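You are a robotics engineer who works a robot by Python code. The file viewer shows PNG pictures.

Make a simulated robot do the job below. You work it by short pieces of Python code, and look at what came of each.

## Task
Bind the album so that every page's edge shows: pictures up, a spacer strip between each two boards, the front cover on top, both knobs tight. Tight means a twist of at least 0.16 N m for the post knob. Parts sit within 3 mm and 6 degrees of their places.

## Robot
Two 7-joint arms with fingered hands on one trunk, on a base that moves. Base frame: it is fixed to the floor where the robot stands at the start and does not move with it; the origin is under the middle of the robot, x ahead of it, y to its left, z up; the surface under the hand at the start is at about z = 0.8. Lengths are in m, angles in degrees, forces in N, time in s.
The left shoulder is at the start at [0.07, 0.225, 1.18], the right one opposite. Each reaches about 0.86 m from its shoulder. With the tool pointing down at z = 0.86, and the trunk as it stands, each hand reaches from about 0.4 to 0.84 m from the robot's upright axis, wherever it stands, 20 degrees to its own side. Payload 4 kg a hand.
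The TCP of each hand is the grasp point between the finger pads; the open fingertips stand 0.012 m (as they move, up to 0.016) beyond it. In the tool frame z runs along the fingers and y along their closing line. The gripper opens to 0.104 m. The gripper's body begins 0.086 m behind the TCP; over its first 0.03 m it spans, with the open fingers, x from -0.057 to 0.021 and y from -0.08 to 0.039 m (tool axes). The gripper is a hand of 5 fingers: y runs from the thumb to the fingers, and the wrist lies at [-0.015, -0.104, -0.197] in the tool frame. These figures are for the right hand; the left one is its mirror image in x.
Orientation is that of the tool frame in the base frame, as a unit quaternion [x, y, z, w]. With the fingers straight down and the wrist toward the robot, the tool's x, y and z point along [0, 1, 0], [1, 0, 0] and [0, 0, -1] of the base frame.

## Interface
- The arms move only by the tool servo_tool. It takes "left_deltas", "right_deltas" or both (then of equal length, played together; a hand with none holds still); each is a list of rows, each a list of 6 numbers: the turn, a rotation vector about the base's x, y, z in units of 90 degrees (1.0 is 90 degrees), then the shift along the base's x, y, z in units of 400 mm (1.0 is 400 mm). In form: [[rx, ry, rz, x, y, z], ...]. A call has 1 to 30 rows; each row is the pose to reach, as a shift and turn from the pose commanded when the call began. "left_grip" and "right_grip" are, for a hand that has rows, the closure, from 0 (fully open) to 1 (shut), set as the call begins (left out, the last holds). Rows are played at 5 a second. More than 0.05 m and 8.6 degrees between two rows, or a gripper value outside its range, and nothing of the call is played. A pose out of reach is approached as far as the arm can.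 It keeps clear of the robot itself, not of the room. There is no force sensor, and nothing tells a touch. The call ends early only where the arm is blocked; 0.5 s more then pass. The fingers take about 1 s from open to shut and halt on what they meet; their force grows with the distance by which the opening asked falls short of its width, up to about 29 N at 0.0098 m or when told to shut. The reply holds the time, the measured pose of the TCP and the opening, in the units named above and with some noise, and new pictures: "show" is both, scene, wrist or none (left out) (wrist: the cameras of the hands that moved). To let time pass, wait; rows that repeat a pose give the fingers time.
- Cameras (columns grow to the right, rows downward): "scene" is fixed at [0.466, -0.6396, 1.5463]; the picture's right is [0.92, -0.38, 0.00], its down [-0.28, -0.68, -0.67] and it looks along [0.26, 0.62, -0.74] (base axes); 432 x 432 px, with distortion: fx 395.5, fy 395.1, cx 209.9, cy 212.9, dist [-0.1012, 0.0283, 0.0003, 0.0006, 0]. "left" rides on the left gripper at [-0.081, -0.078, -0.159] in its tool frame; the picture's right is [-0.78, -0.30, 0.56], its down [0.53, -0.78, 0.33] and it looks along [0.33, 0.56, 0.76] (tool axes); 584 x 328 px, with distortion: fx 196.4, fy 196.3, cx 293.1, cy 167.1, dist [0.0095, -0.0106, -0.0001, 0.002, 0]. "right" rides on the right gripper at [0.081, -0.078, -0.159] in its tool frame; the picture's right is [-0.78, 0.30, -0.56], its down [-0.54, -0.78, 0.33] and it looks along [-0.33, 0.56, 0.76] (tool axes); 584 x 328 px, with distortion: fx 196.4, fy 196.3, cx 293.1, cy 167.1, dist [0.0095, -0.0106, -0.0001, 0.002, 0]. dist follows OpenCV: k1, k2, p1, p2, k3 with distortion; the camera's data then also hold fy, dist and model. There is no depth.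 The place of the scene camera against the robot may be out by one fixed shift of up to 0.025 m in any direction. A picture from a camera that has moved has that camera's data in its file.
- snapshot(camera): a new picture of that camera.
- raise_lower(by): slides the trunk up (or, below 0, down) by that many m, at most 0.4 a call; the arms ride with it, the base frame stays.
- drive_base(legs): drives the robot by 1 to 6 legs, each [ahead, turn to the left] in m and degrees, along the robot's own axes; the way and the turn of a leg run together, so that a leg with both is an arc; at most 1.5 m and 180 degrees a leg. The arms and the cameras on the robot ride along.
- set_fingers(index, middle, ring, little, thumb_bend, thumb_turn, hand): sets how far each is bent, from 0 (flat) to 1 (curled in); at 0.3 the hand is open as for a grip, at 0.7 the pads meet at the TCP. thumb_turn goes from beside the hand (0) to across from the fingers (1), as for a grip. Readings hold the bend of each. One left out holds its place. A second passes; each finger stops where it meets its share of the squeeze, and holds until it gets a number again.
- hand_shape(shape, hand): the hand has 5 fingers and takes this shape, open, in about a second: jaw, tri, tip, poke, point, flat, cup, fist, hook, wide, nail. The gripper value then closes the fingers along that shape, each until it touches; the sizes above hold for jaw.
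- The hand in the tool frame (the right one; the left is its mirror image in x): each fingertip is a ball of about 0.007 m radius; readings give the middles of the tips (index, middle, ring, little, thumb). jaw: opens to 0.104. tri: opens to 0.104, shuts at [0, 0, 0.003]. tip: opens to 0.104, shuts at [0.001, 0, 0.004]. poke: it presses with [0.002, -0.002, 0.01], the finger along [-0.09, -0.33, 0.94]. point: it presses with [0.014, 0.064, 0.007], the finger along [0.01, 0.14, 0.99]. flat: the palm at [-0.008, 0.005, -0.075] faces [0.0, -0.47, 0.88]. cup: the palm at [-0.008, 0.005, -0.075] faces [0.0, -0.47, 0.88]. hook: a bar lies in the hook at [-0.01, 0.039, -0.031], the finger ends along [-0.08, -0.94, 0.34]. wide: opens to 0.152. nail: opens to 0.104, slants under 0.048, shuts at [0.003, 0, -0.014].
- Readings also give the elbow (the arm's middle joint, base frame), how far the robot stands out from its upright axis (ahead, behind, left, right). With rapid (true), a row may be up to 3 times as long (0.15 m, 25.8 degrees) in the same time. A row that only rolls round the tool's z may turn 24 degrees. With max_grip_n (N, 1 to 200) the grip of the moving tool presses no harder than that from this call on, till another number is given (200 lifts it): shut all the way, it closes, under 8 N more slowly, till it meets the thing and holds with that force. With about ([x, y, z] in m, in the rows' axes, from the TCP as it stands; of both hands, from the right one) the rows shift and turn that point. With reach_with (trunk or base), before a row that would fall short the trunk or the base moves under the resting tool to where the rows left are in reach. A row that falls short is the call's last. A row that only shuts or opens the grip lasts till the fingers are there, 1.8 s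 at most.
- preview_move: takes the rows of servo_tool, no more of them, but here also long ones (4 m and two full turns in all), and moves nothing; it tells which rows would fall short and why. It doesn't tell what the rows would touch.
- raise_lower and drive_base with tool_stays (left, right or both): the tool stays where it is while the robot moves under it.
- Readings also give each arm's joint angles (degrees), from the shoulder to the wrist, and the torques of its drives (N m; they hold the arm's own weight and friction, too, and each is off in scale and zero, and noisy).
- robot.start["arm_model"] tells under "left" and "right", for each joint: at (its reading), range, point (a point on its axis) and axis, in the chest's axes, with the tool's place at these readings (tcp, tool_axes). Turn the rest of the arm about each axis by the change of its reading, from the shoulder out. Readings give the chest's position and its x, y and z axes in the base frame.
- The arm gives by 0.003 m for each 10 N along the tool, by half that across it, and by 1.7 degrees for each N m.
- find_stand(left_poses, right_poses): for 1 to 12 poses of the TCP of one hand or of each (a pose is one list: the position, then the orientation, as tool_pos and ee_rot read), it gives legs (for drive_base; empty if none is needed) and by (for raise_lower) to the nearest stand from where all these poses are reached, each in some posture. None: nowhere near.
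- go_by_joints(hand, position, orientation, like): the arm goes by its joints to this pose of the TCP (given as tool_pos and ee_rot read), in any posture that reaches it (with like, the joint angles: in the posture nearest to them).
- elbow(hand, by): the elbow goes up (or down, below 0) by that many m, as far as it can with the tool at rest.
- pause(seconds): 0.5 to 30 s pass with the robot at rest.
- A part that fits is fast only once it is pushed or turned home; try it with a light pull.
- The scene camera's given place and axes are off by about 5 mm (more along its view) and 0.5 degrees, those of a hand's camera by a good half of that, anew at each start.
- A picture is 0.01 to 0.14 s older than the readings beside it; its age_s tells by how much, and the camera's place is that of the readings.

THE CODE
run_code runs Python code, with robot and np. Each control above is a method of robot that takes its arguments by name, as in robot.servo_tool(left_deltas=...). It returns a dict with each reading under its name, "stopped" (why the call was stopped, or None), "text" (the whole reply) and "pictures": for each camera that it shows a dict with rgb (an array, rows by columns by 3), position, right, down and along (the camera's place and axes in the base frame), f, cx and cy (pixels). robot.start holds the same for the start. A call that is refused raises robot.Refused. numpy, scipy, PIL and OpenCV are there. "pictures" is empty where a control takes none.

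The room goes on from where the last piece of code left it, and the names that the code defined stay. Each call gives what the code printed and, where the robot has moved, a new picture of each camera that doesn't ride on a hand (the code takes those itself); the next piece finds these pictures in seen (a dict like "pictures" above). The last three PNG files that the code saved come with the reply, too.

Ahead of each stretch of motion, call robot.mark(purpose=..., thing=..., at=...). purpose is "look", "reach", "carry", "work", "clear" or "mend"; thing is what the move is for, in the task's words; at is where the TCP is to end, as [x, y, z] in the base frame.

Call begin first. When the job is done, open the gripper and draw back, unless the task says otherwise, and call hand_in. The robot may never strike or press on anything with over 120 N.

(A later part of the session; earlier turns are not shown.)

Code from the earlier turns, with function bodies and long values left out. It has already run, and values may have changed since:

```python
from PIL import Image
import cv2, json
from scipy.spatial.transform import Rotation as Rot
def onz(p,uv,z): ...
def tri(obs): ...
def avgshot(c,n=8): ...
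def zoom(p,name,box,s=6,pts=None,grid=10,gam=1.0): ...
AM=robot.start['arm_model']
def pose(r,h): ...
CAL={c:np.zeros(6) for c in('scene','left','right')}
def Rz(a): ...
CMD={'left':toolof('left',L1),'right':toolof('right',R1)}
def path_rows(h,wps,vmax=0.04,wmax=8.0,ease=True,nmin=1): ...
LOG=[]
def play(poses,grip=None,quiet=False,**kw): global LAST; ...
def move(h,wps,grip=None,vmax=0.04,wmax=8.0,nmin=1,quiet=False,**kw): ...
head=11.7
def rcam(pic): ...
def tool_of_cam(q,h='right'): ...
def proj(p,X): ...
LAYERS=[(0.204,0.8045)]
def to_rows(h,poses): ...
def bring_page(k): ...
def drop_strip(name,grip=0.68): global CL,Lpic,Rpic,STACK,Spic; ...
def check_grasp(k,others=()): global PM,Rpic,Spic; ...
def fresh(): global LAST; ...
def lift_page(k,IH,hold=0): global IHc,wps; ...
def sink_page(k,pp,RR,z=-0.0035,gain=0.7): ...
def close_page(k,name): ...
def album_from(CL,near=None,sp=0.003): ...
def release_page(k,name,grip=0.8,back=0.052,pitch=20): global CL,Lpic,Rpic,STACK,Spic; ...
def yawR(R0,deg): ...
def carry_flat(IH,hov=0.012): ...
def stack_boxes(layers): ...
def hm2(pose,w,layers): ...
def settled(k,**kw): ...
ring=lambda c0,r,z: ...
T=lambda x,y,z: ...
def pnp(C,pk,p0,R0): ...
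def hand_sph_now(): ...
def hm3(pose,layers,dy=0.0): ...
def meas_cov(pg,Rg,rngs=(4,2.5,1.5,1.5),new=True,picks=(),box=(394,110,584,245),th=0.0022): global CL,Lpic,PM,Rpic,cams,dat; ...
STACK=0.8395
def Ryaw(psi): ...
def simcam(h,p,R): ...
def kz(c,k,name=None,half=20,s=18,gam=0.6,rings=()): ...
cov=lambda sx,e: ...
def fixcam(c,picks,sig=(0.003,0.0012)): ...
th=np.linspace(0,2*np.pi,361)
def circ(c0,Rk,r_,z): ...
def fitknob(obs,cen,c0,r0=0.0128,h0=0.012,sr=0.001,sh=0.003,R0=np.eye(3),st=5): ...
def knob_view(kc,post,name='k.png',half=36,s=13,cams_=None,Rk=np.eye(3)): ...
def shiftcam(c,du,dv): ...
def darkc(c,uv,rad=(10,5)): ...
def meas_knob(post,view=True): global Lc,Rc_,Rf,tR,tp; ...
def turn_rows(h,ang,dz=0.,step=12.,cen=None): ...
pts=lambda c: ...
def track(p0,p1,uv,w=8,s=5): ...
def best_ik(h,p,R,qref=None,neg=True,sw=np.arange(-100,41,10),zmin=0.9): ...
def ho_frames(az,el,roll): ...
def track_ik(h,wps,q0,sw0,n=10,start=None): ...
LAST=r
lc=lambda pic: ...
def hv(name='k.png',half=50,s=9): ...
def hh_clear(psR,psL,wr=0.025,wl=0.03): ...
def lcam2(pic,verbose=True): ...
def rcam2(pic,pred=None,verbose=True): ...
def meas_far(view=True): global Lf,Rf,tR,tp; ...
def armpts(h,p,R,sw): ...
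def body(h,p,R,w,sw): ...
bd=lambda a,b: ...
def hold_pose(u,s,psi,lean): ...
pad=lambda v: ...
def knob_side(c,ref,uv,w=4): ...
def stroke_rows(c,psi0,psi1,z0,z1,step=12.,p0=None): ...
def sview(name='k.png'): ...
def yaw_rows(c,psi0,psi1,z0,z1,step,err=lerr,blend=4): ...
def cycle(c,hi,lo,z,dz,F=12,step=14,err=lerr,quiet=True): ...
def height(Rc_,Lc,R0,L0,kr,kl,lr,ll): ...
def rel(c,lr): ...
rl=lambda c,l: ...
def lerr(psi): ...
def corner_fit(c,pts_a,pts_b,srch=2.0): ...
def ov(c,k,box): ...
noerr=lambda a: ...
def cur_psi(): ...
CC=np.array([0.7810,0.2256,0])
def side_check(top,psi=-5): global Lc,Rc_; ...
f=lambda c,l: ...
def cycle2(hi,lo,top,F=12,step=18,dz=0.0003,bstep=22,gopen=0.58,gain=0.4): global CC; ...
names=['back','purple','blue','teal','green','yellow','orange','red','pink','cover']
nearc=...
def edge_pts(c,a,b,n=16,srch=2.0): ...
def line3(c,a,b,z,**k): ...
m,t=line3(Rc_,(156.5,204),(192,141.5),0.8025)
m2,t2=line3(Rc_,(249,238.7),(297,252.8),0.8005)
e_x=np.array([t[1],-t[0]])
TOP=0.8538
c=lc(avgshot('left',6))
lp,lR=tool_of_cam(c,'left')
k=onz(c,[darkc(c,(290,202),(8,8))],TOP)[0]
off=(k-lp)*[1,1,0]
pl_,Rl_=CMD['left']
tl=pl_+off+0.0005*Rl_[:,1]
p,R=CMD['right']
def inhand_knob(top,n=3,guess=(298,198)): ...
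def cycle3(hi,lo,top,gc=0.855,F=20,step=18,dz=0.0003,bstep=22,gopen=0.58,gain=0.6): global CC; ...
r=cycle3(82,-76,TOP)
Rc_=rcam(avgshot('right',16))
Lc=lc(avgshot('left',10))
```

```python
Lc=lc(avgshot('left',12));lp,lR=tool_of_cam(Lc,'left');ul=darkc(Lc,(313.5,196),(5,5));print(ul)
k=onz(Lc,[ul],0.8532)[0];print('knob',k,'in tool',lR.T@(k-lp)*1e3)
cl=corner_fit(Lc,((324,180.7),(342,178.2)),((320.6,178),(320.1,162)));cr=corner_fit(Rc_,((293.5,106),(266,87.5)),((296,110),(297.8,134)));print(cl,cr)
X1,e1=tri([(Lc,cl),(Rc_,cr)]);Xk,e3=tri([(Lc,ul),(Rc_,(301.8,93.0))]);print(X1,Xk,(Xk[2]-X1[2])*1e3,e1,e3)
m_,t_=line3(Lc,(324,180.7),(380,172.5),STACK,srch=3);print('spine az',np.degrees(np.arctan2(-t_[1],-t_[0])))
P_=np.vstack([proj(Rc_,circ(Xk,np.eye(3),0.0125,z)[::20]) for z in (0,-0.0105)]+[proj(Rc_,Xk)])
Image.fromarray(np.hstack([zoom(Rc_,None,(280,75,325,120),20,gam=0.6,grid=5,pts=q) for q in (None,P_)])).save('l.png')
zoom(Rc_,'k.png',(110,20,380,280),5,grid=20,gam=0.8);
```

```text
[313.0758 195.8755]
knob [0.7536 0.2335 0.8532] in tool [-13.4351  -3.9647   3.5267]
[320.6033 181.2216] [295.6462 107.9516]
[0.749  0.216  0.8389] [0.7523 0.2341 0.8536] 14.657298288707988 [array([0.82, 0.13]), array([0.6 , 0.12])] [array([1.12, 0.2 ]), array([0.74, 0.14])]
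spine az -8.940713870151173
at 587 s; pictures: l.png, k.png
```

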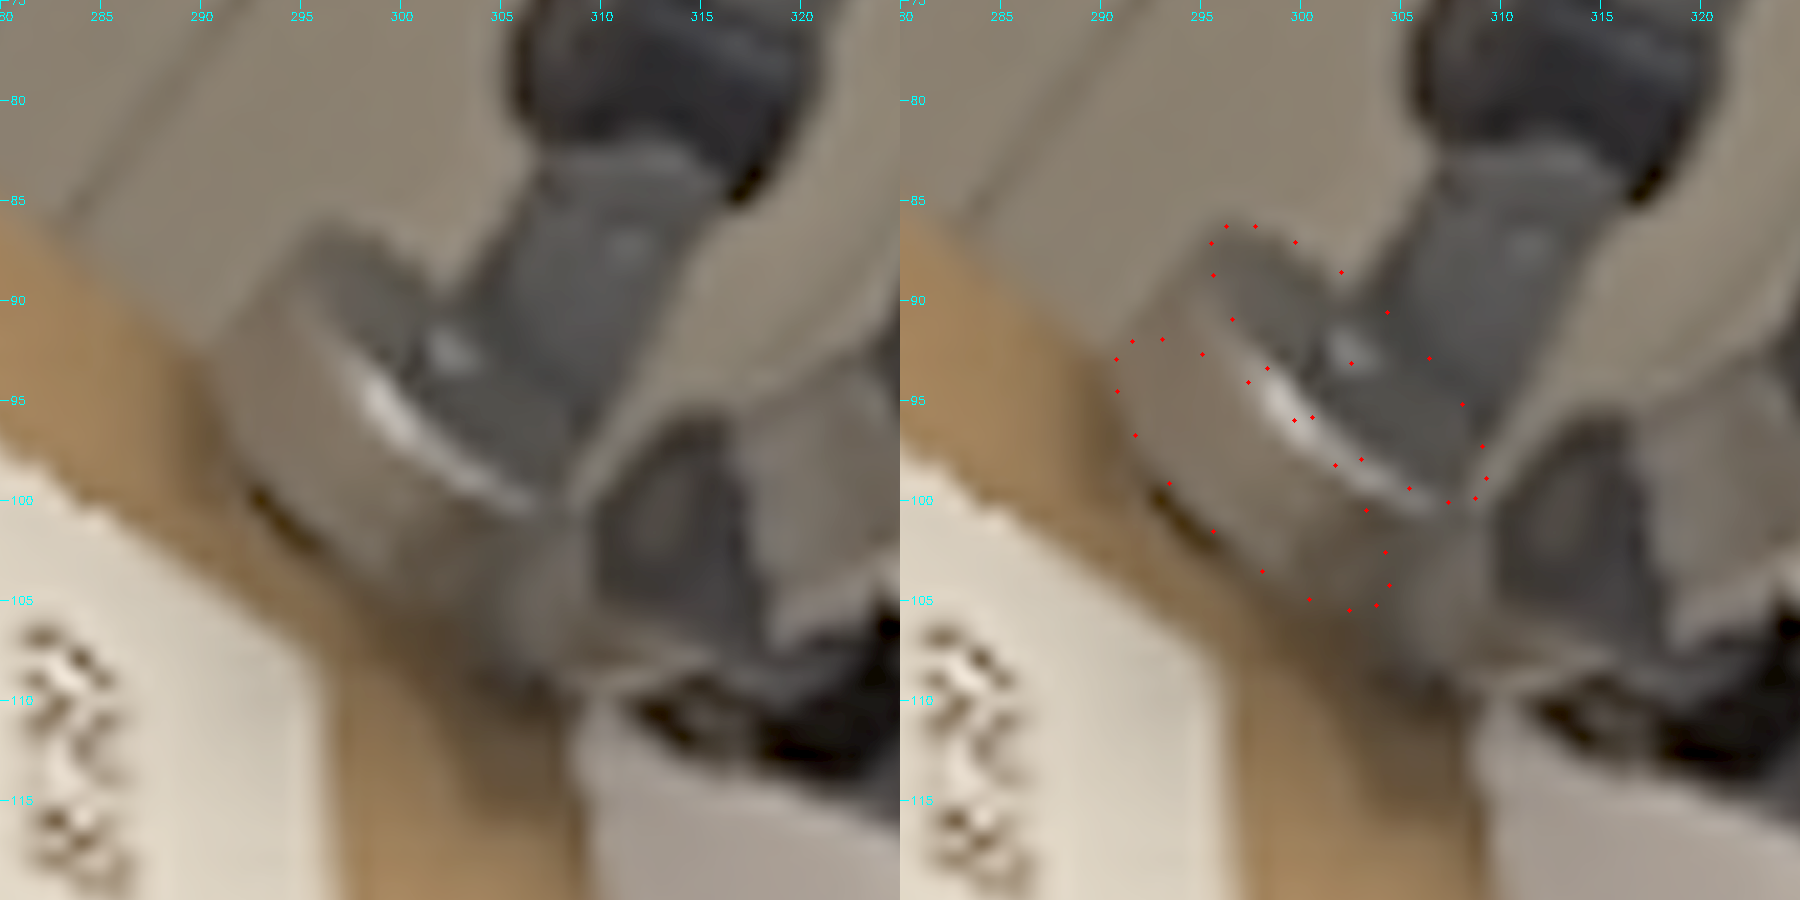

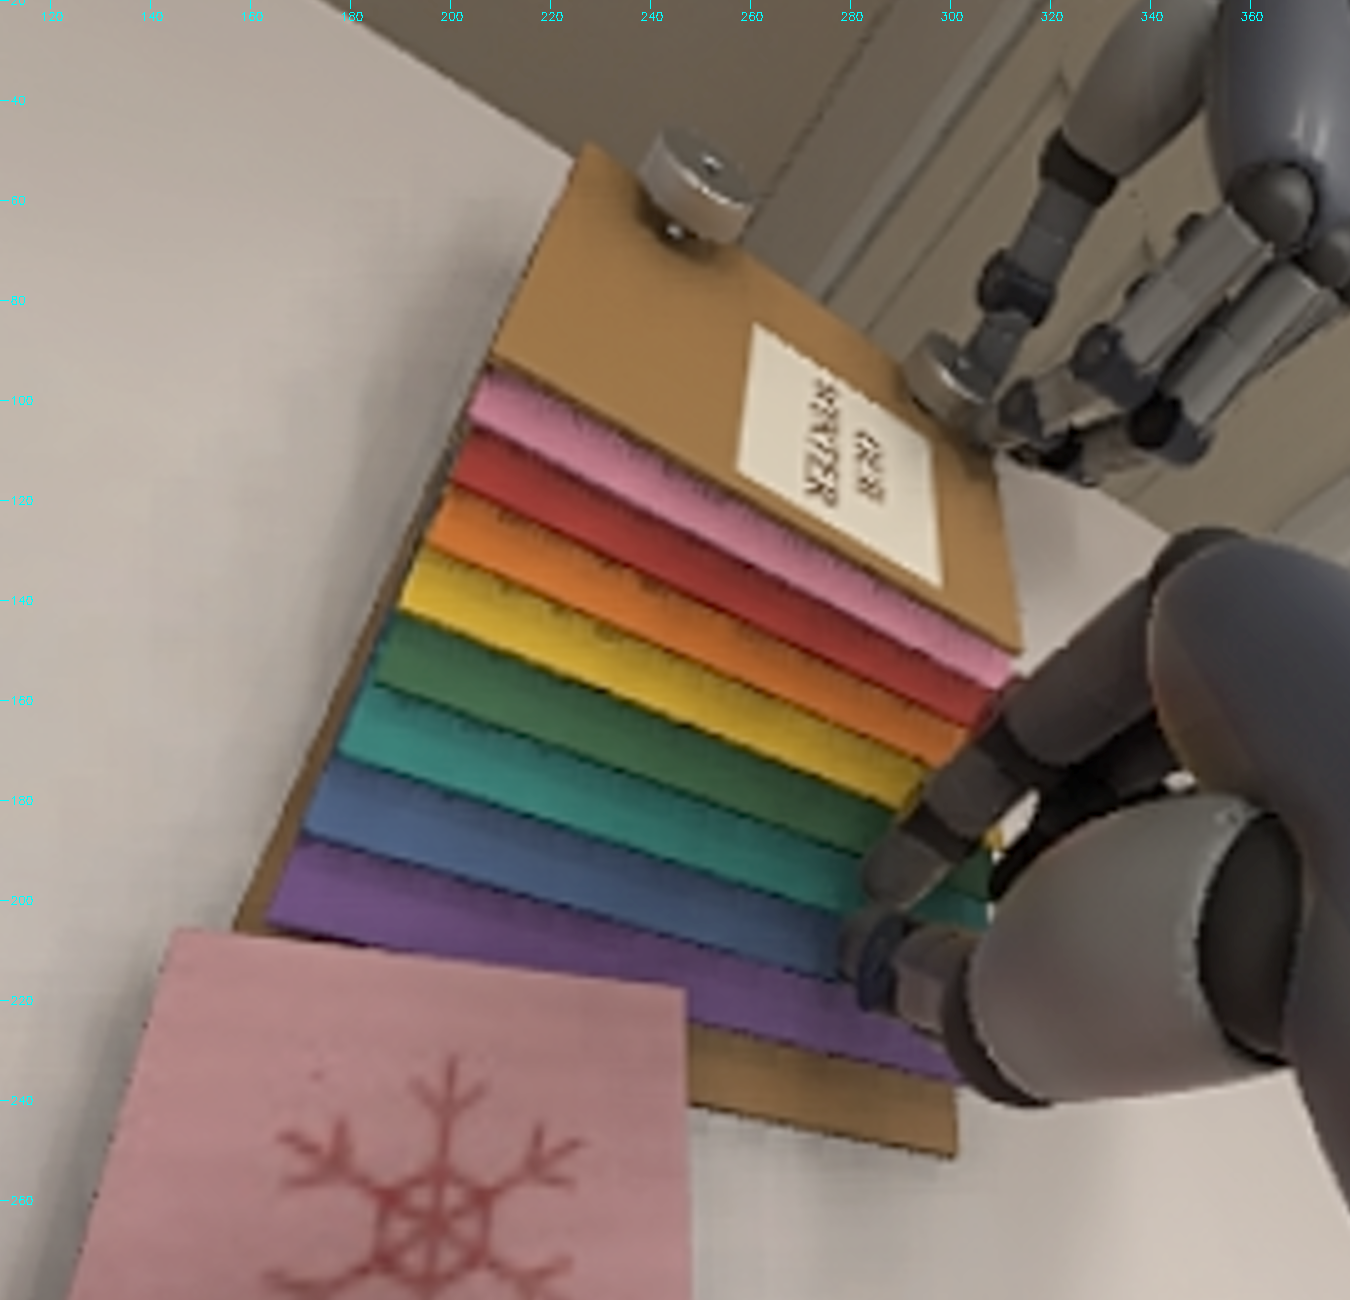

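```python
def jac(h,q):
    M=AM[h];pt=np.array(M['point'],float);ax=np.array(M['axis'],float);tcp=np.array(M['tcp'],float);d=np.array(q)-np.array(M['at'])
    for i in range(7):
        R_=Rot.from_rotvec(ax[i]/np.linalg.norm(ax[i])*np.radians(d[i])).as_matrix();o=pt[i].copy()
        pt[i+1:]=(pt[i+1:]-o)@R_.T+o;ax[i+1:]=ax[i+1:]@R_.T;tcp=R_@(tcp-o)+o
    Rc=Rz(head);return np.array([np.r_[Rc@np.cross(ax[i],tcp-pt[i]),Rc@ax[i]] for i in range(7)])
def wrench(r0,r1,h='left'):
    """what the hand exerts, from the change of the drive torques"""
    J=jac(h,r1[h+'_joint angles']);dt=np.array(r1[h+'_joint torques'])-np.array(r0[h+'_joint torques']);sg=np.array([0.8,0.8,0.6,0.6,0.25,0.25,0.05]);pr=np.array([10,10,10,0.08,0.08,2.])
    Aq=np.vstack([J/sg[:,None],np.diag(1/pr)]);x=np.linalg.lstsq(Aq,np.r_[dt/sg,np.zeros(6)],rcond=None)[0];sd=np.sqrt(np.diag(np.linalg.inv(Aq.T@Aq)))
    print('  dtq',dt.round(2),'F',x[:3].round(1),'Mz %.2f +- %.2f'%(x[5],sd[5]));return x
TOP=0.8535
CC=CMD['left'][0]+(k-lp)*[1,1,0]+[-0.001,-0.0003,0]
robot.mark(purpose='mend',thing='regrip the far knob, which rolled out of the fingers',at=[float(x) for x in np.r_[CC[:2],TOP]])
ps=[CMD['left']]+yaw_rows(CC,cur_psi(),15,CMD['left'][0][2],TOP-0.0008,14,noerr,blend=2.5)
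r=play({'left':ps},{'left':0.56});r_free=r
k,off,lp,lR=inhand_knob(TOP,8);print(k,off*1e3,lp,lR.T@(k-lp)*1e3)
Lc=lc(avgshot('left',8));Rc_=rcam(avgshot('right',8))
def sview(name='k.png',box=(225,40,325,125)):
    a=zoom(Rc_,None,box,10,gam=0.7,grid=10);b=zoom(Lc,None,(255,160,345,245),10,gam=0.7,grid=10)
    Image.fromarray(np.hstack([a,b])).save(name)
sview()
```

```text
Traceback (most recent call last):
  File "code330", line 16, in <module>
    r=play({'left':ps},{'left':0.56});r_free=r
  File "code15", line 62, in play
    r=robot.servo_tool(**a); LAST=r; LOG.append(r)
Refused: row 3 steps farther than a row can; nothing moved
at 587 s; pictures: scene
```

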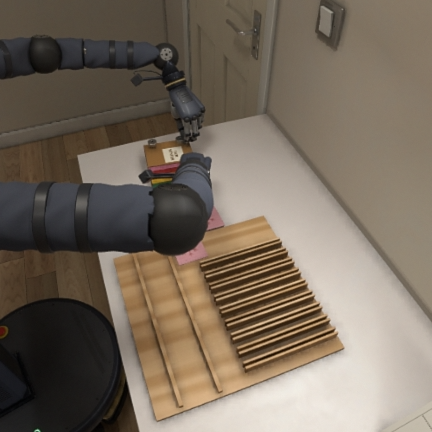

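```python
p0_,R0_=CMD['left'];a0=cur_psi();z_=TOP-0.0008
ps=[CMD['left']]+[(np.r_[p0_[:2]+(CC[:2]-p0_[:2])*t,z_],Ryaw(a0+d)) for t,d in ((0.25,3),(0.65,10),(1,18))]
ps+=[(np.r_[CC[:2],z_],Ryaw(a)) for a in np.linspace(a0+18,15,6)[1:]]
r=play({'left':ps},{'left':0.56});r_free=r
k,off,lp,lR=inhand_knob(TOP,8);print(k,off*1e3,lp,lR.T@(k-lp)*1e3)
Lc=lc(avgshot('left',8));Rc_=rcam(avgshot('right',8))
def sview(name='k.png',box=(225,40,325,125)):
    a=zoom(Rc_,None,box,10,gam=0.7,grid=10);b=zoom(Lc,None,(255,160,345,245),10,gam=0.7,grid=10)
    Image.fromarray(np.hstack([a,b])).save(name)
sview()
```

```text
t 591.1 stopped=None
 left p=[0.7532 0.2329 0.8538] dp=[2.5 0.9 1.1] dR=[-0.3  -0.2   0.11] w=0.0437 q=[74.8, 26.8, -90.5, 85.5, 41.4, -67.1, 73.1] elbow=[0.4272, 0.4369, 1.0983]
[0.7524 0.2385 0.8535] [ 1.7313  5.2684 -0.    ] [0.7507 0.2332 0.8541] [4.6399 3.0403 0.5803]
at 591 s; pictures: scene, k.png
```

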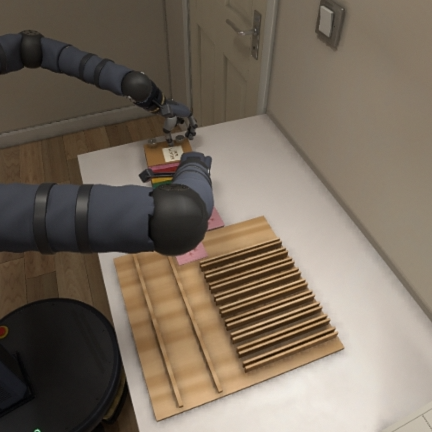

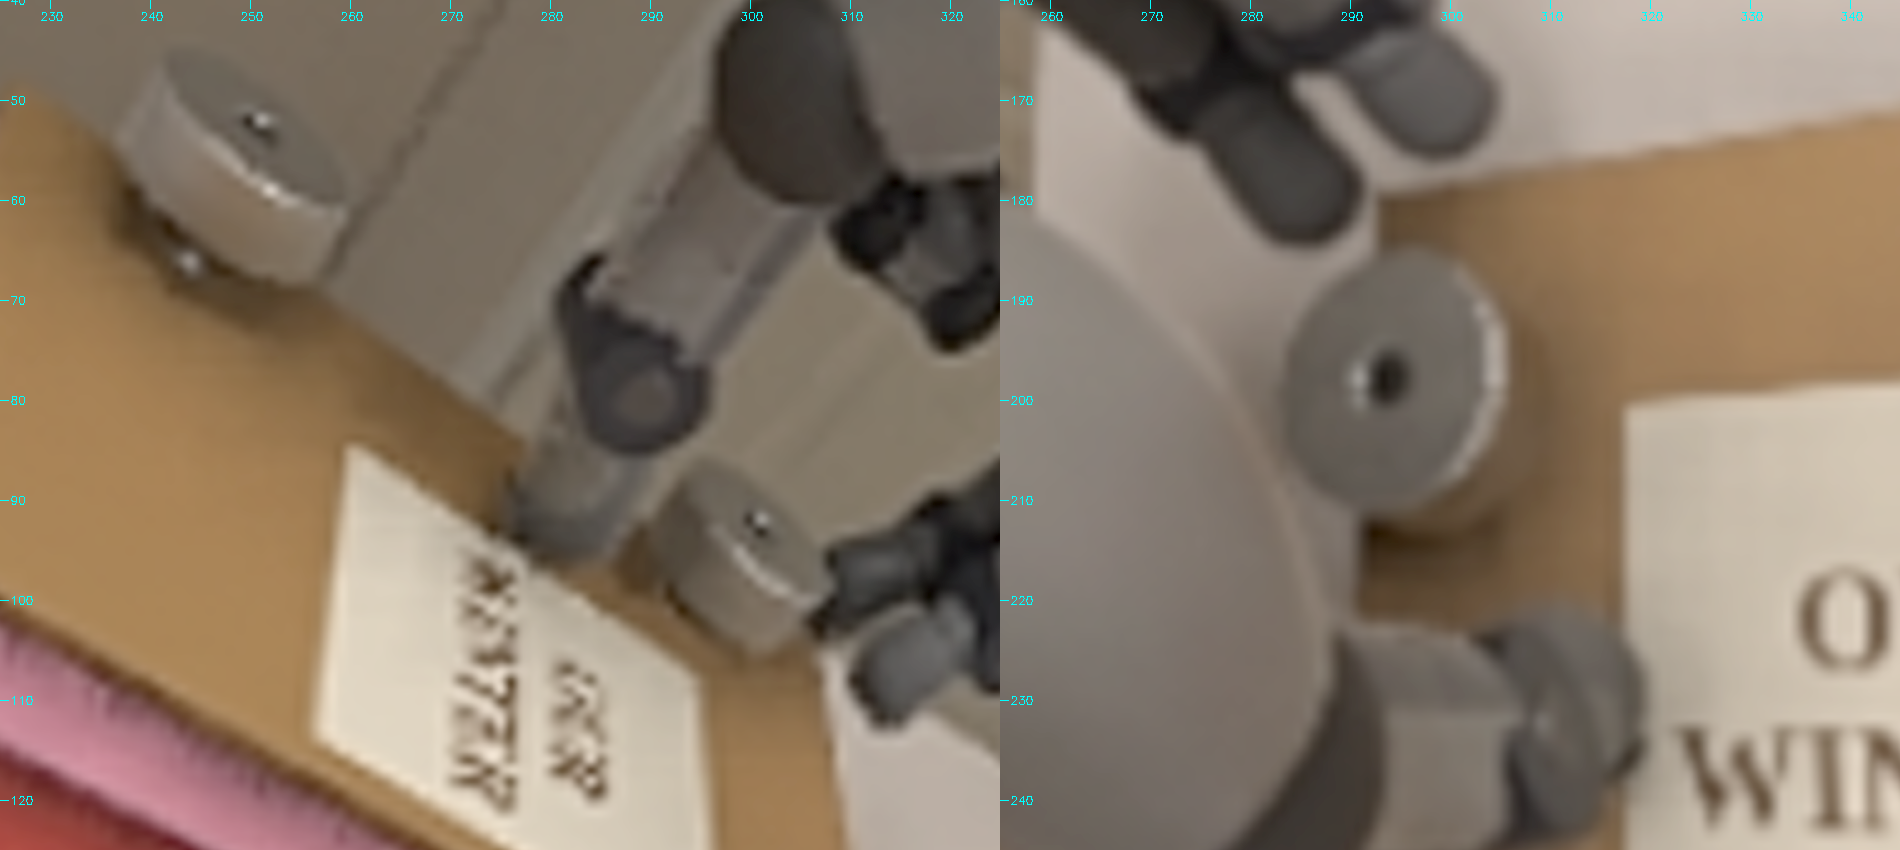

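```python
Lc=lc(avgshot('left',20));Rc_=rcam(avgshot('right',20));lp,lR=tool_of_cam(Lc,'left');print(lp,pose(LAST,'left')[0])
ul=darkc(Lc,(294,198),(5,5))+[-0.2,0];cl=corner_fit(Lc,((321,200.2),(344,198)),((317.5,204),(317.4,218)));cr=corner_fit(Rc_,((292.5,106),(284,99.7)),((295.1,110),(296.9,134)));print(ul,cl,cr)
X1,e1=tri([(Lc,cl),(Rc_,cr)]);Xk,e3=tri([(Lc,ul),(Rc_,(300.9,92.7))]);print(X1,Xk,(Xk[2]-X1[2])*1e3,e1,e3,'in tool',lR.T@(Xk-lp)*1e3)
tipsL=lp+np.array(LAST['left_fingertips'])@lR.T
ball=lambda c:np.vstack([proj(c,tipsL[[0,1,4]])]+[proj(c,t_+0.007*np.c_[np.cos(th[::30]),np.sin(th[::30])]@np.array([c['right'],c['down']])) for t_ in tipsL[[0,1,4]]])
kn_=lambda c:np.vstack([proj(c,circ(Xk,np.eye(3),0.0125,z)[::20]) for z in (0,-0.0105)])
Image.fromarray(np.hstack([zoom(Rc_,None,(268,70,328,130),15,gam=0.6,grid=5,pts=np.vstack([ball(Rc_),kn_(Rc_)])),zoom(Lc,None,(255,155,345,245),10,gam=0.6,grid=5,pts=np.vstack([ball(Lc),kn_(Lc)]))])).save('l.png')
print(CAL['left'],CAL['right'])
for r_ in LOG[-4:]: print(r_['t'],r_['left_tool_pos'],r_['right_tool_pos'],r_['left_joint torques'])
```

```text
[0.7507 0.2332 0.8541] [0.7532 0.2329 0.8538]
[293.693  197.9304] [317.5048 200.2621] [294.453  107.3903]
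[0.7494 0.2217 0.8372] [0.7529 0.2398 0.852 ] 14.810663410631864 [array([-0.07,  0.18]), array([0.1 , 0.09])] [array([-0.05,  0.13]), array([0.07, 0.07])] in tool [5.757  3.8543 2.0819]
[ 0.0061 -0.0001  0.0043 -0.0028  0.0049  0.0049] [ 0.0039 -0.0061  0.0026  0.0001  0.002   0.0074]
583.1 [0.7678, 0.2341, 0.8544] [0.7228, 0.0805, 0.8262] [20.02, -2.43, 3.9, -0.14, -0.73, -0.31, 0.2]
584.4 [0.768, 0.2323, 0.8528] [0.7242, 0.0801, 0.8257] [20.99, -0.45, 3.67, -0.04, -1.18, -0.91, 0.24]
587.0 [0.7662, 0.2325, 0.8559] [0.7215, 0.0794, 0.8257] [18.98, -1.76, 4.08, 1.04, 1.24, -0.14, 0.35]
591.1 [0.7532, 0.2329, 0.8538] [0.724, 0.0815, 0.8253] [17.76, -0.17, 5.55, 0.77, -0.98, 0.37, 0.29]
at 591 s; pictures: l.png
```

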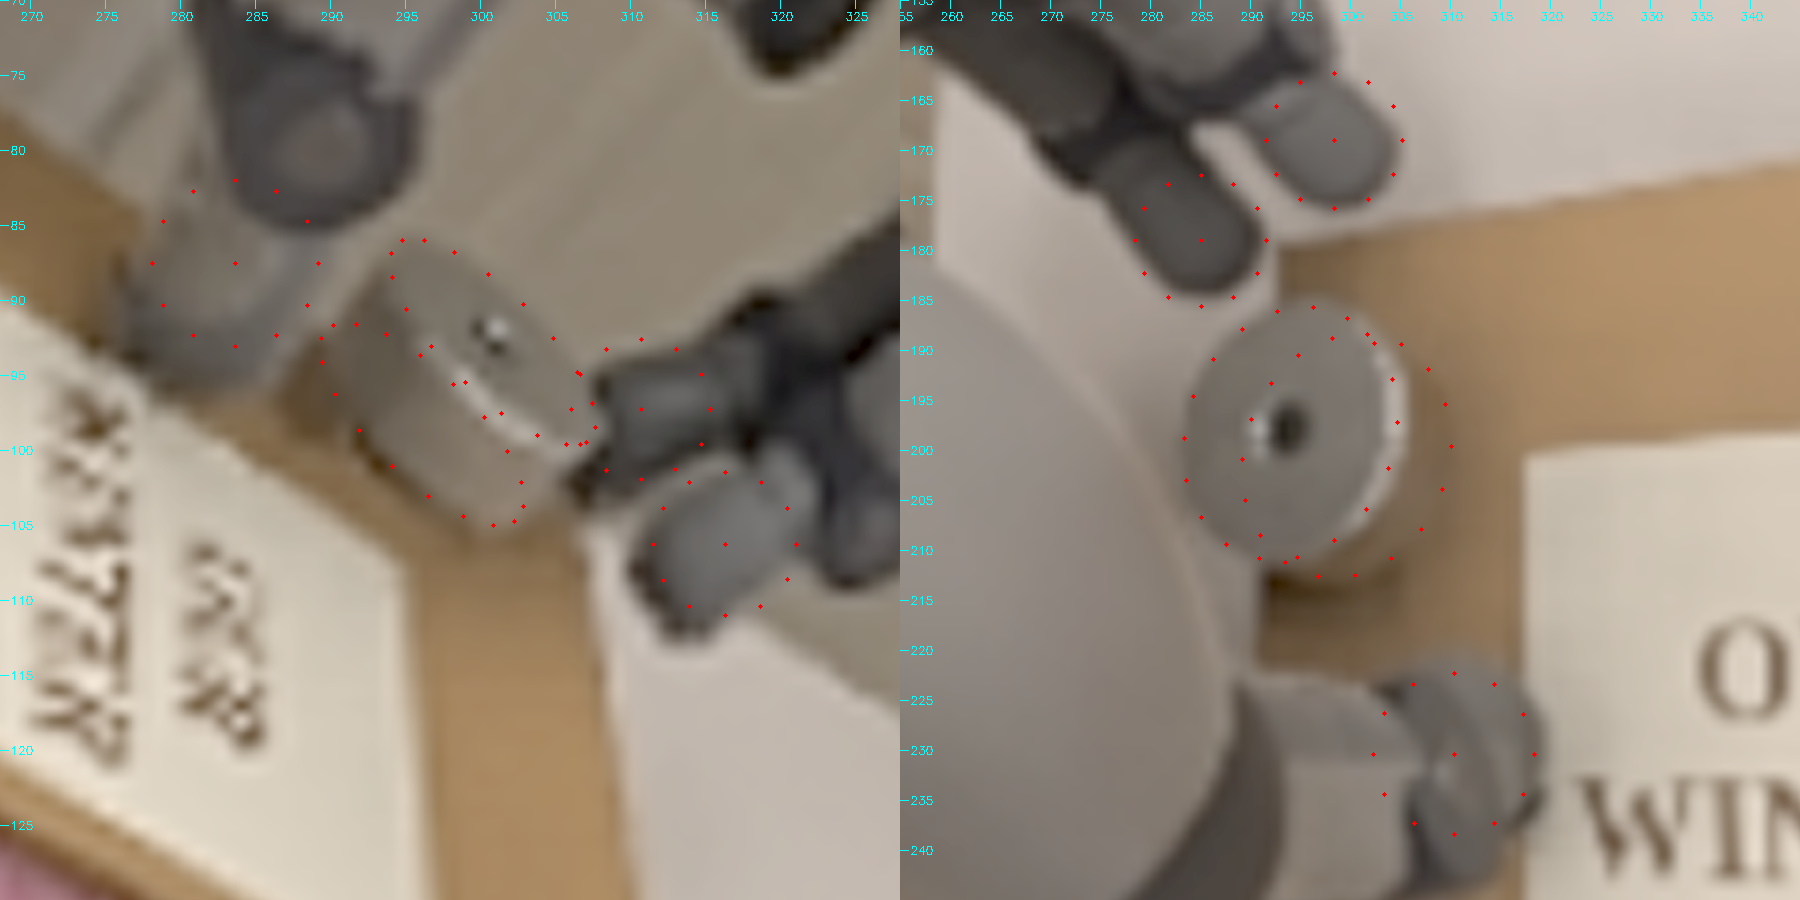

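```python
pl_,Rl_=CMD['left'];tl=pl_+Rl_@np.array([0.0040,0.0028,0]);tl[2]=0.8535
robot.mark(purpose='work',thing='tighten the far knob',at=[float(x) for x in tl])
r=move('left',[(tl,Rl_)],vmax=0.002,nmin=3,quiet=True);r_free=r;print(pose(r,'left')[0],r['left_joint torques'])
def hstate(tag):
    global Lc
    r=LAST;Lc=lc(avgshot('left',6));ul=darkc(Lc,(297,198),(7,7))
    print(tag,'knob px',ul.round(1),'dp',((pose(r,'left')[0]-CMD['left'][0])*1e3).round(1),'dR',np.degrees(Rot.from_matrix(pose(r,'left')[1]@CMD['left'][1].T).as_rotvec()).round(2),'w',r['left_grip_width'],'tips',[(np.array(r['left_fingertips'][i])*1e3).round(1).tolist() for i in (0,1,4)],r['left_joint torques'],'R',r['right_tool_pos'],r['right_joint torques'][:4])
    return Lc
hstate('free')
r=play({'left':[CMD['left']]},{'left':0.9},quiet=True,max_grip_n=24);r0=r;La=hstate('closed');wrench(r_free,r)
r=play({'left':turn_rows('left',-8,step=4)},quiet=True);Lb=hstate('-8');wrench(r_free,r)
r=play({'left':turn_rows('left',-8,step=4)},quiet=True);Lc_=hstate('-16');wrench(r_free,r)
Image.fromarray(np.hstack([zoom(c,None,(265,160,345,245),7.5,gam=0.7,grid=10) for c in (La,Lb,Lc_)])).save('k.png')
```

```text
[0.753  0.2378 0.8541] [18.72, -0.1, 5.67, 0.76, -0.91, 0.42, 0.26]
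free knob px [298.2 199.3] dp [0.7 1.2 0.6] dR [-0.3  -0.2   0.11] w 0.0437 tips [[-9.5, 30.5, 3.7], [9.3, 29.7, 4.3], [0.5, -31.4, 2.2]] [18.72, -0.1, 5.67, 0.76, -0.91, 0.42, 0.26] R [0.724, 0.0815, 0.8251] [12.02, -0.71, 3.87, -0.2]
closed knob px [296.6 196.9] dp [ 1.5 -0.1 -1.1] dR [-0.3  -0.2  -0.05] w 0.0177 tips [[-8.4, 15.1, 2.8], [9.5, 15.2, 3.0], [-0.2, -14.8, 2.2]] [19.76, 0.11, 6.07, -0.24, -1.35, 0.25, 0.23] R [0.7238, 0.0798, 0.8258] [12.58, -0.78, 4.21, 0.1]
  dtq [ 1.04  0.21  0.4  -1.   -0.44 -0.17 -0.03] F [1.5 1.3 0.6] Mz -0.02 +- 0.08
-8 knob px [297.5 196.4] dp [ 0.7  0.9 -0.4] dR [-0.15 -0.17 -0.19] w 0.0168 tips [[-9.6, 15.6, 3.7], [10.0, 13.8, 3.1], [-2.2, -15.5, 2.3]] [17.49, 0.02, 5.11, 0.79, -0.43, 0.42, 0.13] R [0.724, 0.0802, 0.8256] [12.78, 0.01, 4.01, 0.16]
  dtq [-1.23  0.12 -0.56  0.03  0.48  0.   -0.13] F [-1.3 -0.2 -1.3] Mz -0.13 +- 0.08
-16 knob px [298.2 196.6] dp [ 1.9  2.5 -0.3] dR [ 0.08 -0.24  0.51] w 0.0171 tips [[-9.6, 15.6, 3.7], [9.4, 15.4, 3.4], [-2.5, -16.0, 2.5]] [16.58, -0.86, 5.22, 1.41, -0.22, 0.79, 0.14] R [0.7229, 0.0809, 0.8253] [12.68, 0.22, 3.6, 0.17]
  dtq [-2.14 -0.76 -0.45  0.65  0.69  0.37 -0.12] F [-0.8 -1.9 -2.3] Mz -0.21 +- 0.08
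at 596 s; pictures: scene, k.png
```

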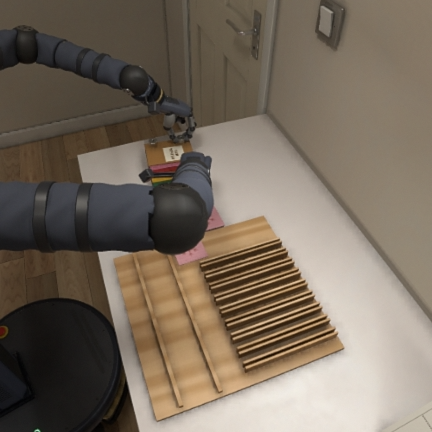

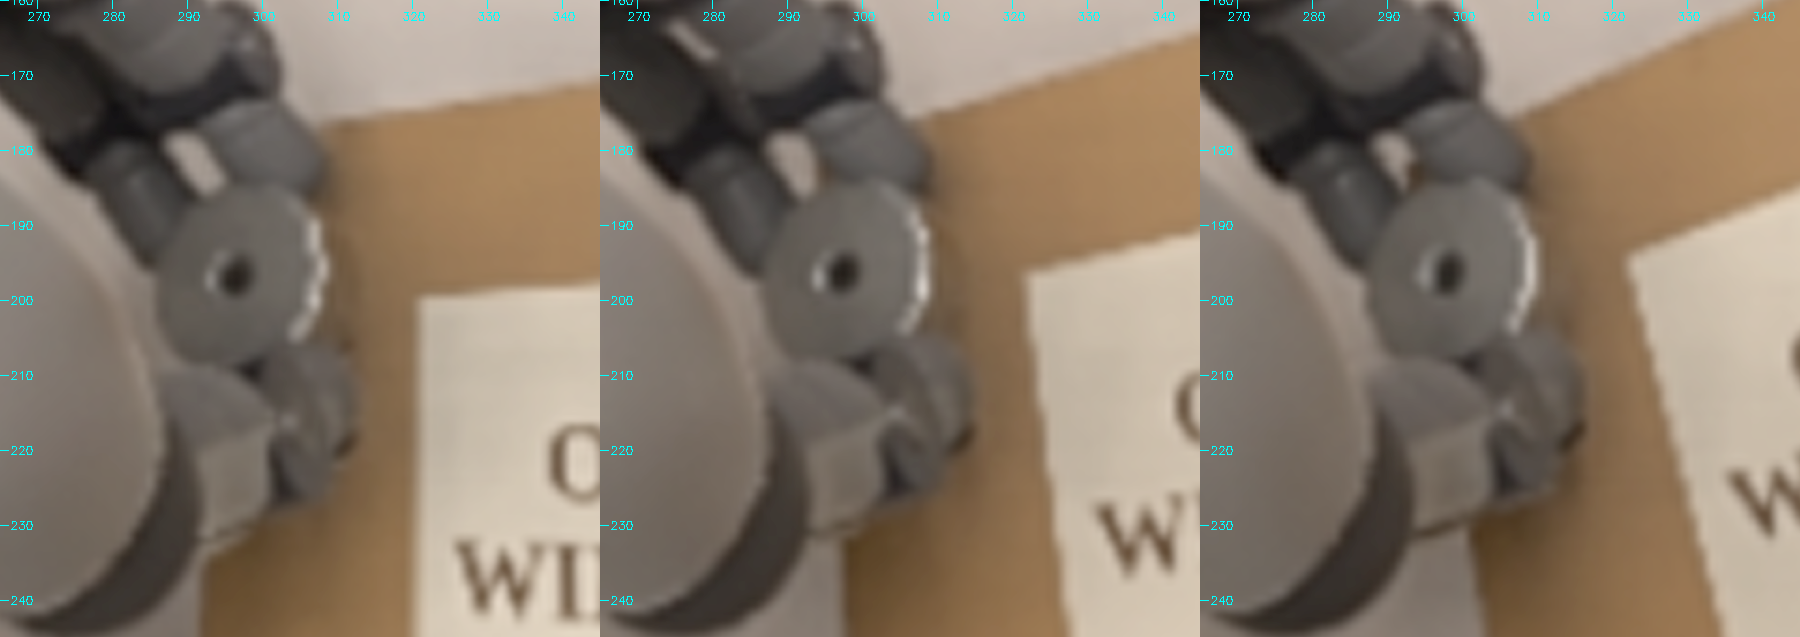

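```python
r=play({'left':turn_rows('left',-10,step=5)},quiet=True);La=hstate('-26');x=wrench(r_free,r);Lb=La
if x[5]>-0.33:
    r=play({'left':turn_rows('left',-10,step=5)},quiet=True);Lb=hstate('-36');x=wrench(r_free,r)
Image.fromarray(np.hstack([zoom(c,None,(265,160,345,245),7.5,gam=0.7,grid=10) for c in (Lc_,La,Lb)])).save('k.png')
```

```text
-26 knob px [296.3 197.5] dp [ 2.  -0.1  0.1] dR [-0.19 -0.31  0.45] w 0.0174 tips [[-9.6, 15.6, 3.7], [9.4, 15.4, 3.4], [-2.5, -16.0, 2.5]] [18.11, 0.9, 6.0, 0.28, -0.81, 0.85, -0.11] R [0.7231, 0.0807, 0.825] [12.56, -0.15, 3.82, -0.11]
  dtq [-0.61  1.    0.33 -0.48  0.1   0.43 -0.37] F [ 1.1  0.6 -0.7] Mz -0.45 +- 0.08
at 598 s; pictures: scene, k.png
```

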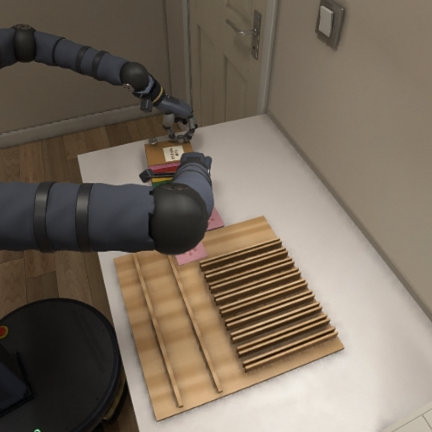

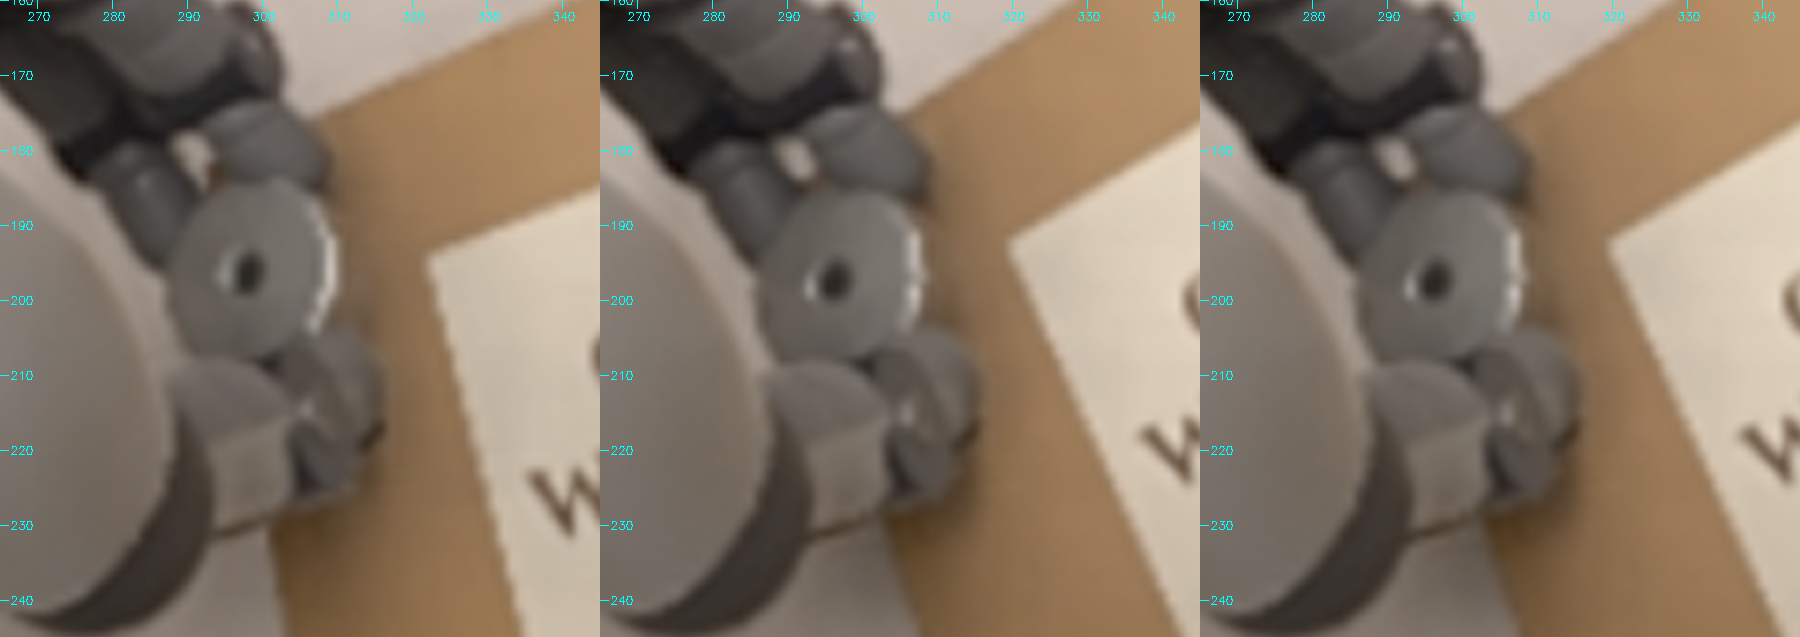

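```python
rs=[LAST]+[robot.pause(seconds=0.5) for i in range(2)]
for r_ in rs: print(r_['left_joint torques'])
avg=lambda rs:dict(rs[-1],**{'left_joint torques':np.mean([r_['left_joint torques'] for r_ in rs],0)})
wrench(r_free,avg(rs))
r=play({'left':[CMD['left']]},{'left':0.56},quiet=True);La=hstate('open');wrench(r,avg(rs))
Rc_=rcam(avgshot('right',16));sview()
```

```text
[18.11, 0.9, 6.0, 0.28, -0.81, 0.85, -0.11]
[18.75, 1.09, 5.95, -0.39, -1.03, 0.61, -0.11]
[18.82, 1.06, 5.89, -0.38, -1.04, 0.55, -0.11]
  dtq [-0.16  1.12  0.28 -0.92 -0.05  0.25 -0.37] F [ 1.4  1.3 -0.5] Mz -0.42 +- 0.08
open knob px [297.3 196.9] dp [2.3 1.4 1.6] dR [-0.19 -0.31 -0.03] w 0.0466 tips [[-8.8, 30.0, 3.9], [9.0, 29.0, 3.6], [-0.8, -31.0, 3.5]] [18.11, -0.74, 5.88, 0.41, -0.43, 0.92, 0.24] R [0.7227, 0.081, 0.8255] [12.74, 0.0, 3.89, -0.08]
  dtq [ 0.45  1.76  0.07 -0.57 -0.53 -0.25 -0.35] F [0.1 2.8 0.8] Mz -0.32 +- 0.08
at 601 s; pictures: scene, k.png
```

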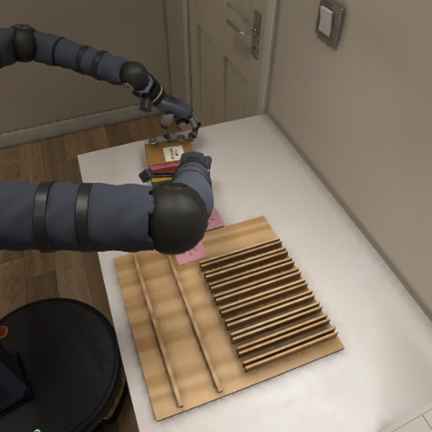

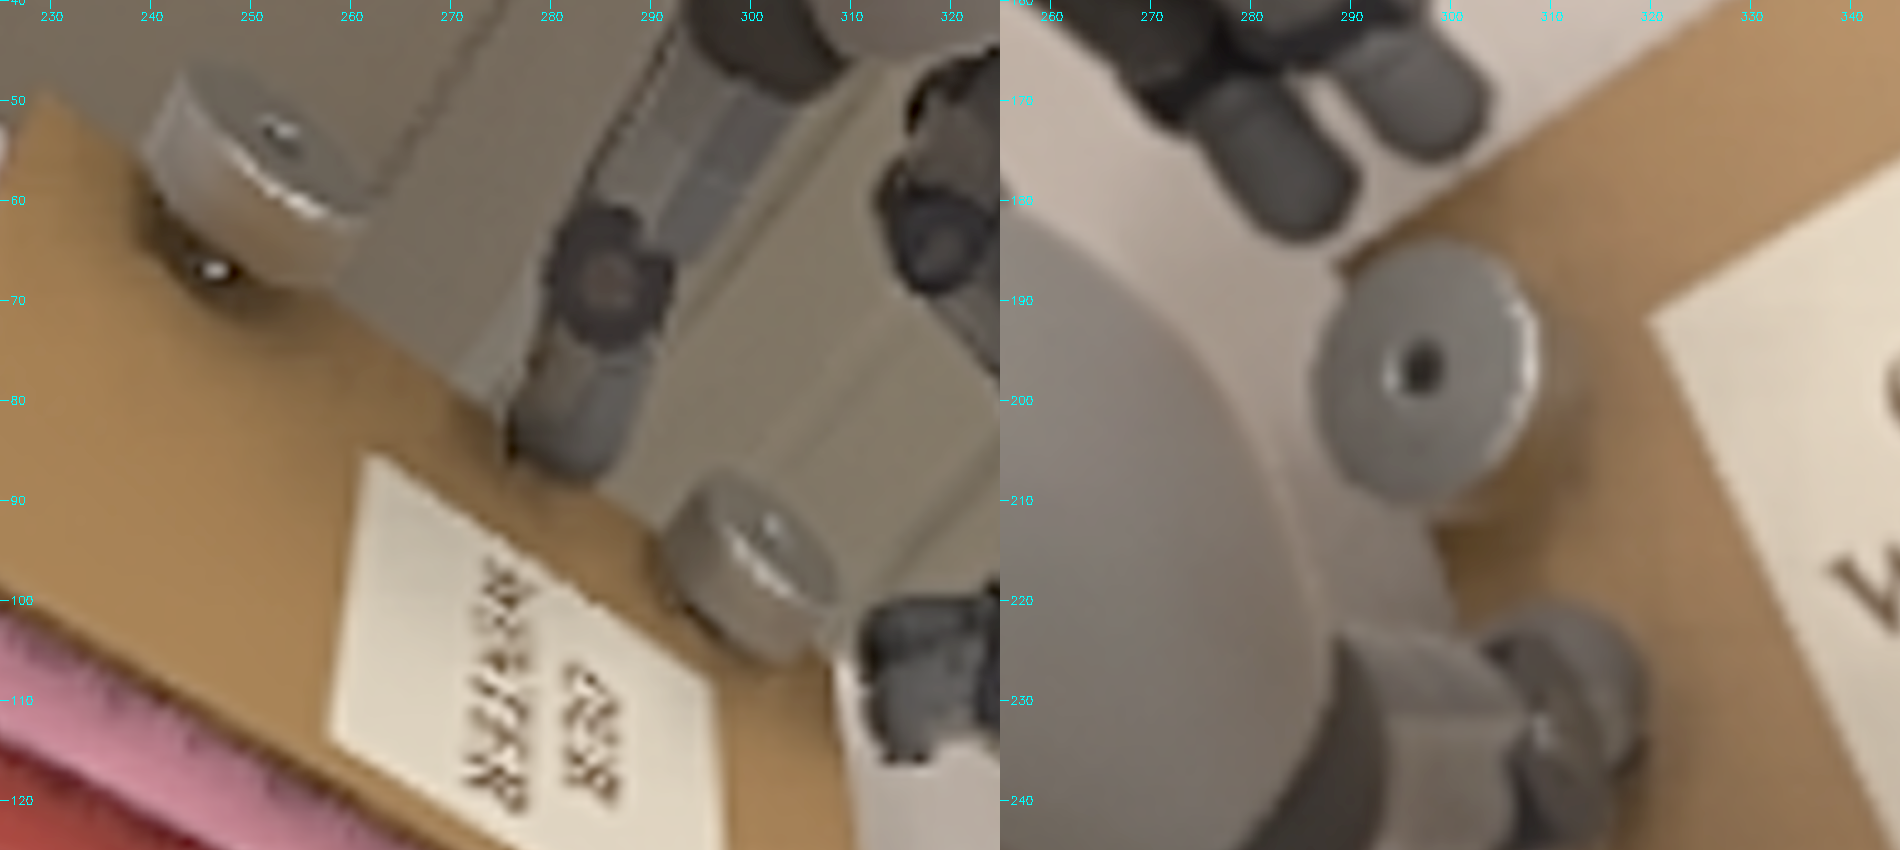

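```python
RFIN_F=Rc_
p,R=CMD['left'];KN2=np.array([0.6745,0.250,0.858]);hN=np.r_[KN2[:2]-[0.002,0.0012],0.876]
wps=[(p+[-0.002,0,0.026],Ryaw(cur_psi()+8)),(hN+[0.012,0,0.008],Ryaw(70)),(hN,Ryaw(86))]
ps=path_rows('left',wps,vmax=0.02,wmax=8.3)
Br=body('right',*CMD['right'],0.002,-100)[0]
print(len(ps),[round(bd(Br,body('left',*b,0.046,-85)[0]),3) for b in ps[::2]],round(bd(Br,body('left',hN-[0,0,0.022],Ryaw(86),0.046,-85)[0]),3))
t=robot.preview_move(left_deltas=to_rows('left',ps+[(hN-[0,0,0.02],Ryaw(a)) for a in (86,60,30,0,-30,-60,-90,-110,-120)]))['text'];print(t[:200])
assert t.startswith('every')
robot.mark(purpose='reach',thing='near knob',at=[0.6745,0.25,0.8575])
r=play({'left':ps})
Lc=lc(avgshot('left',14));Rc_=rcam(avgshot('right',14));lp,lR=tool_of_cam(Lc,'left')
ul=darkc(Lc,proj(Lc,KN2)[0],(8,8));k=onz(Lc,[ul],0.858)[0];print(ul,k,lp,lR.T@(k-lp)*1e3,tri([(Lc,ul),(Rc_,(252.8,53.7))]))
sview(box=(215,10,315,95))
```

```text
13 [np.float64(0.112), np.float64(0.11), np.float64(0.107), np.float64(0.106), np.float64(0.106), np.float64(0.107), np.float64(0.107)] 0.099
every row is in reach
left fingertips at the last pose, as now bent (base frame): [[0.651, 0.229, 0.852], [0.667, 0.22, 0.852], [0.699, 0.244, 0.911], [0.709, 0.239, 0.918], [0.689, 0.277, 0.853]]
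t 603.9 stopped=None
 left p=[0.6743 0.2511 0.8754] dp=[ 1.8  2.3 -0.6] dR=[-0.02 -0.46 -0.24] w=0.0467 q=[80.3, 16.9, -94.9, 83.2, 57.8, -109.9, 139.2] elbow=[0.4614, 0.3877, 1.1226]
[308.6714 201.1039] [0.6749 0.2499 0.858 ] [0.6741 0.249  0.8775] [-0.6176  0.9912 19.5163] (array([0.6751, 0.25  , 0.8573]), [array([0.47, 0.01]), array([-0.19, -0.44])])
at 604 s; pictures: scene, k.png
```

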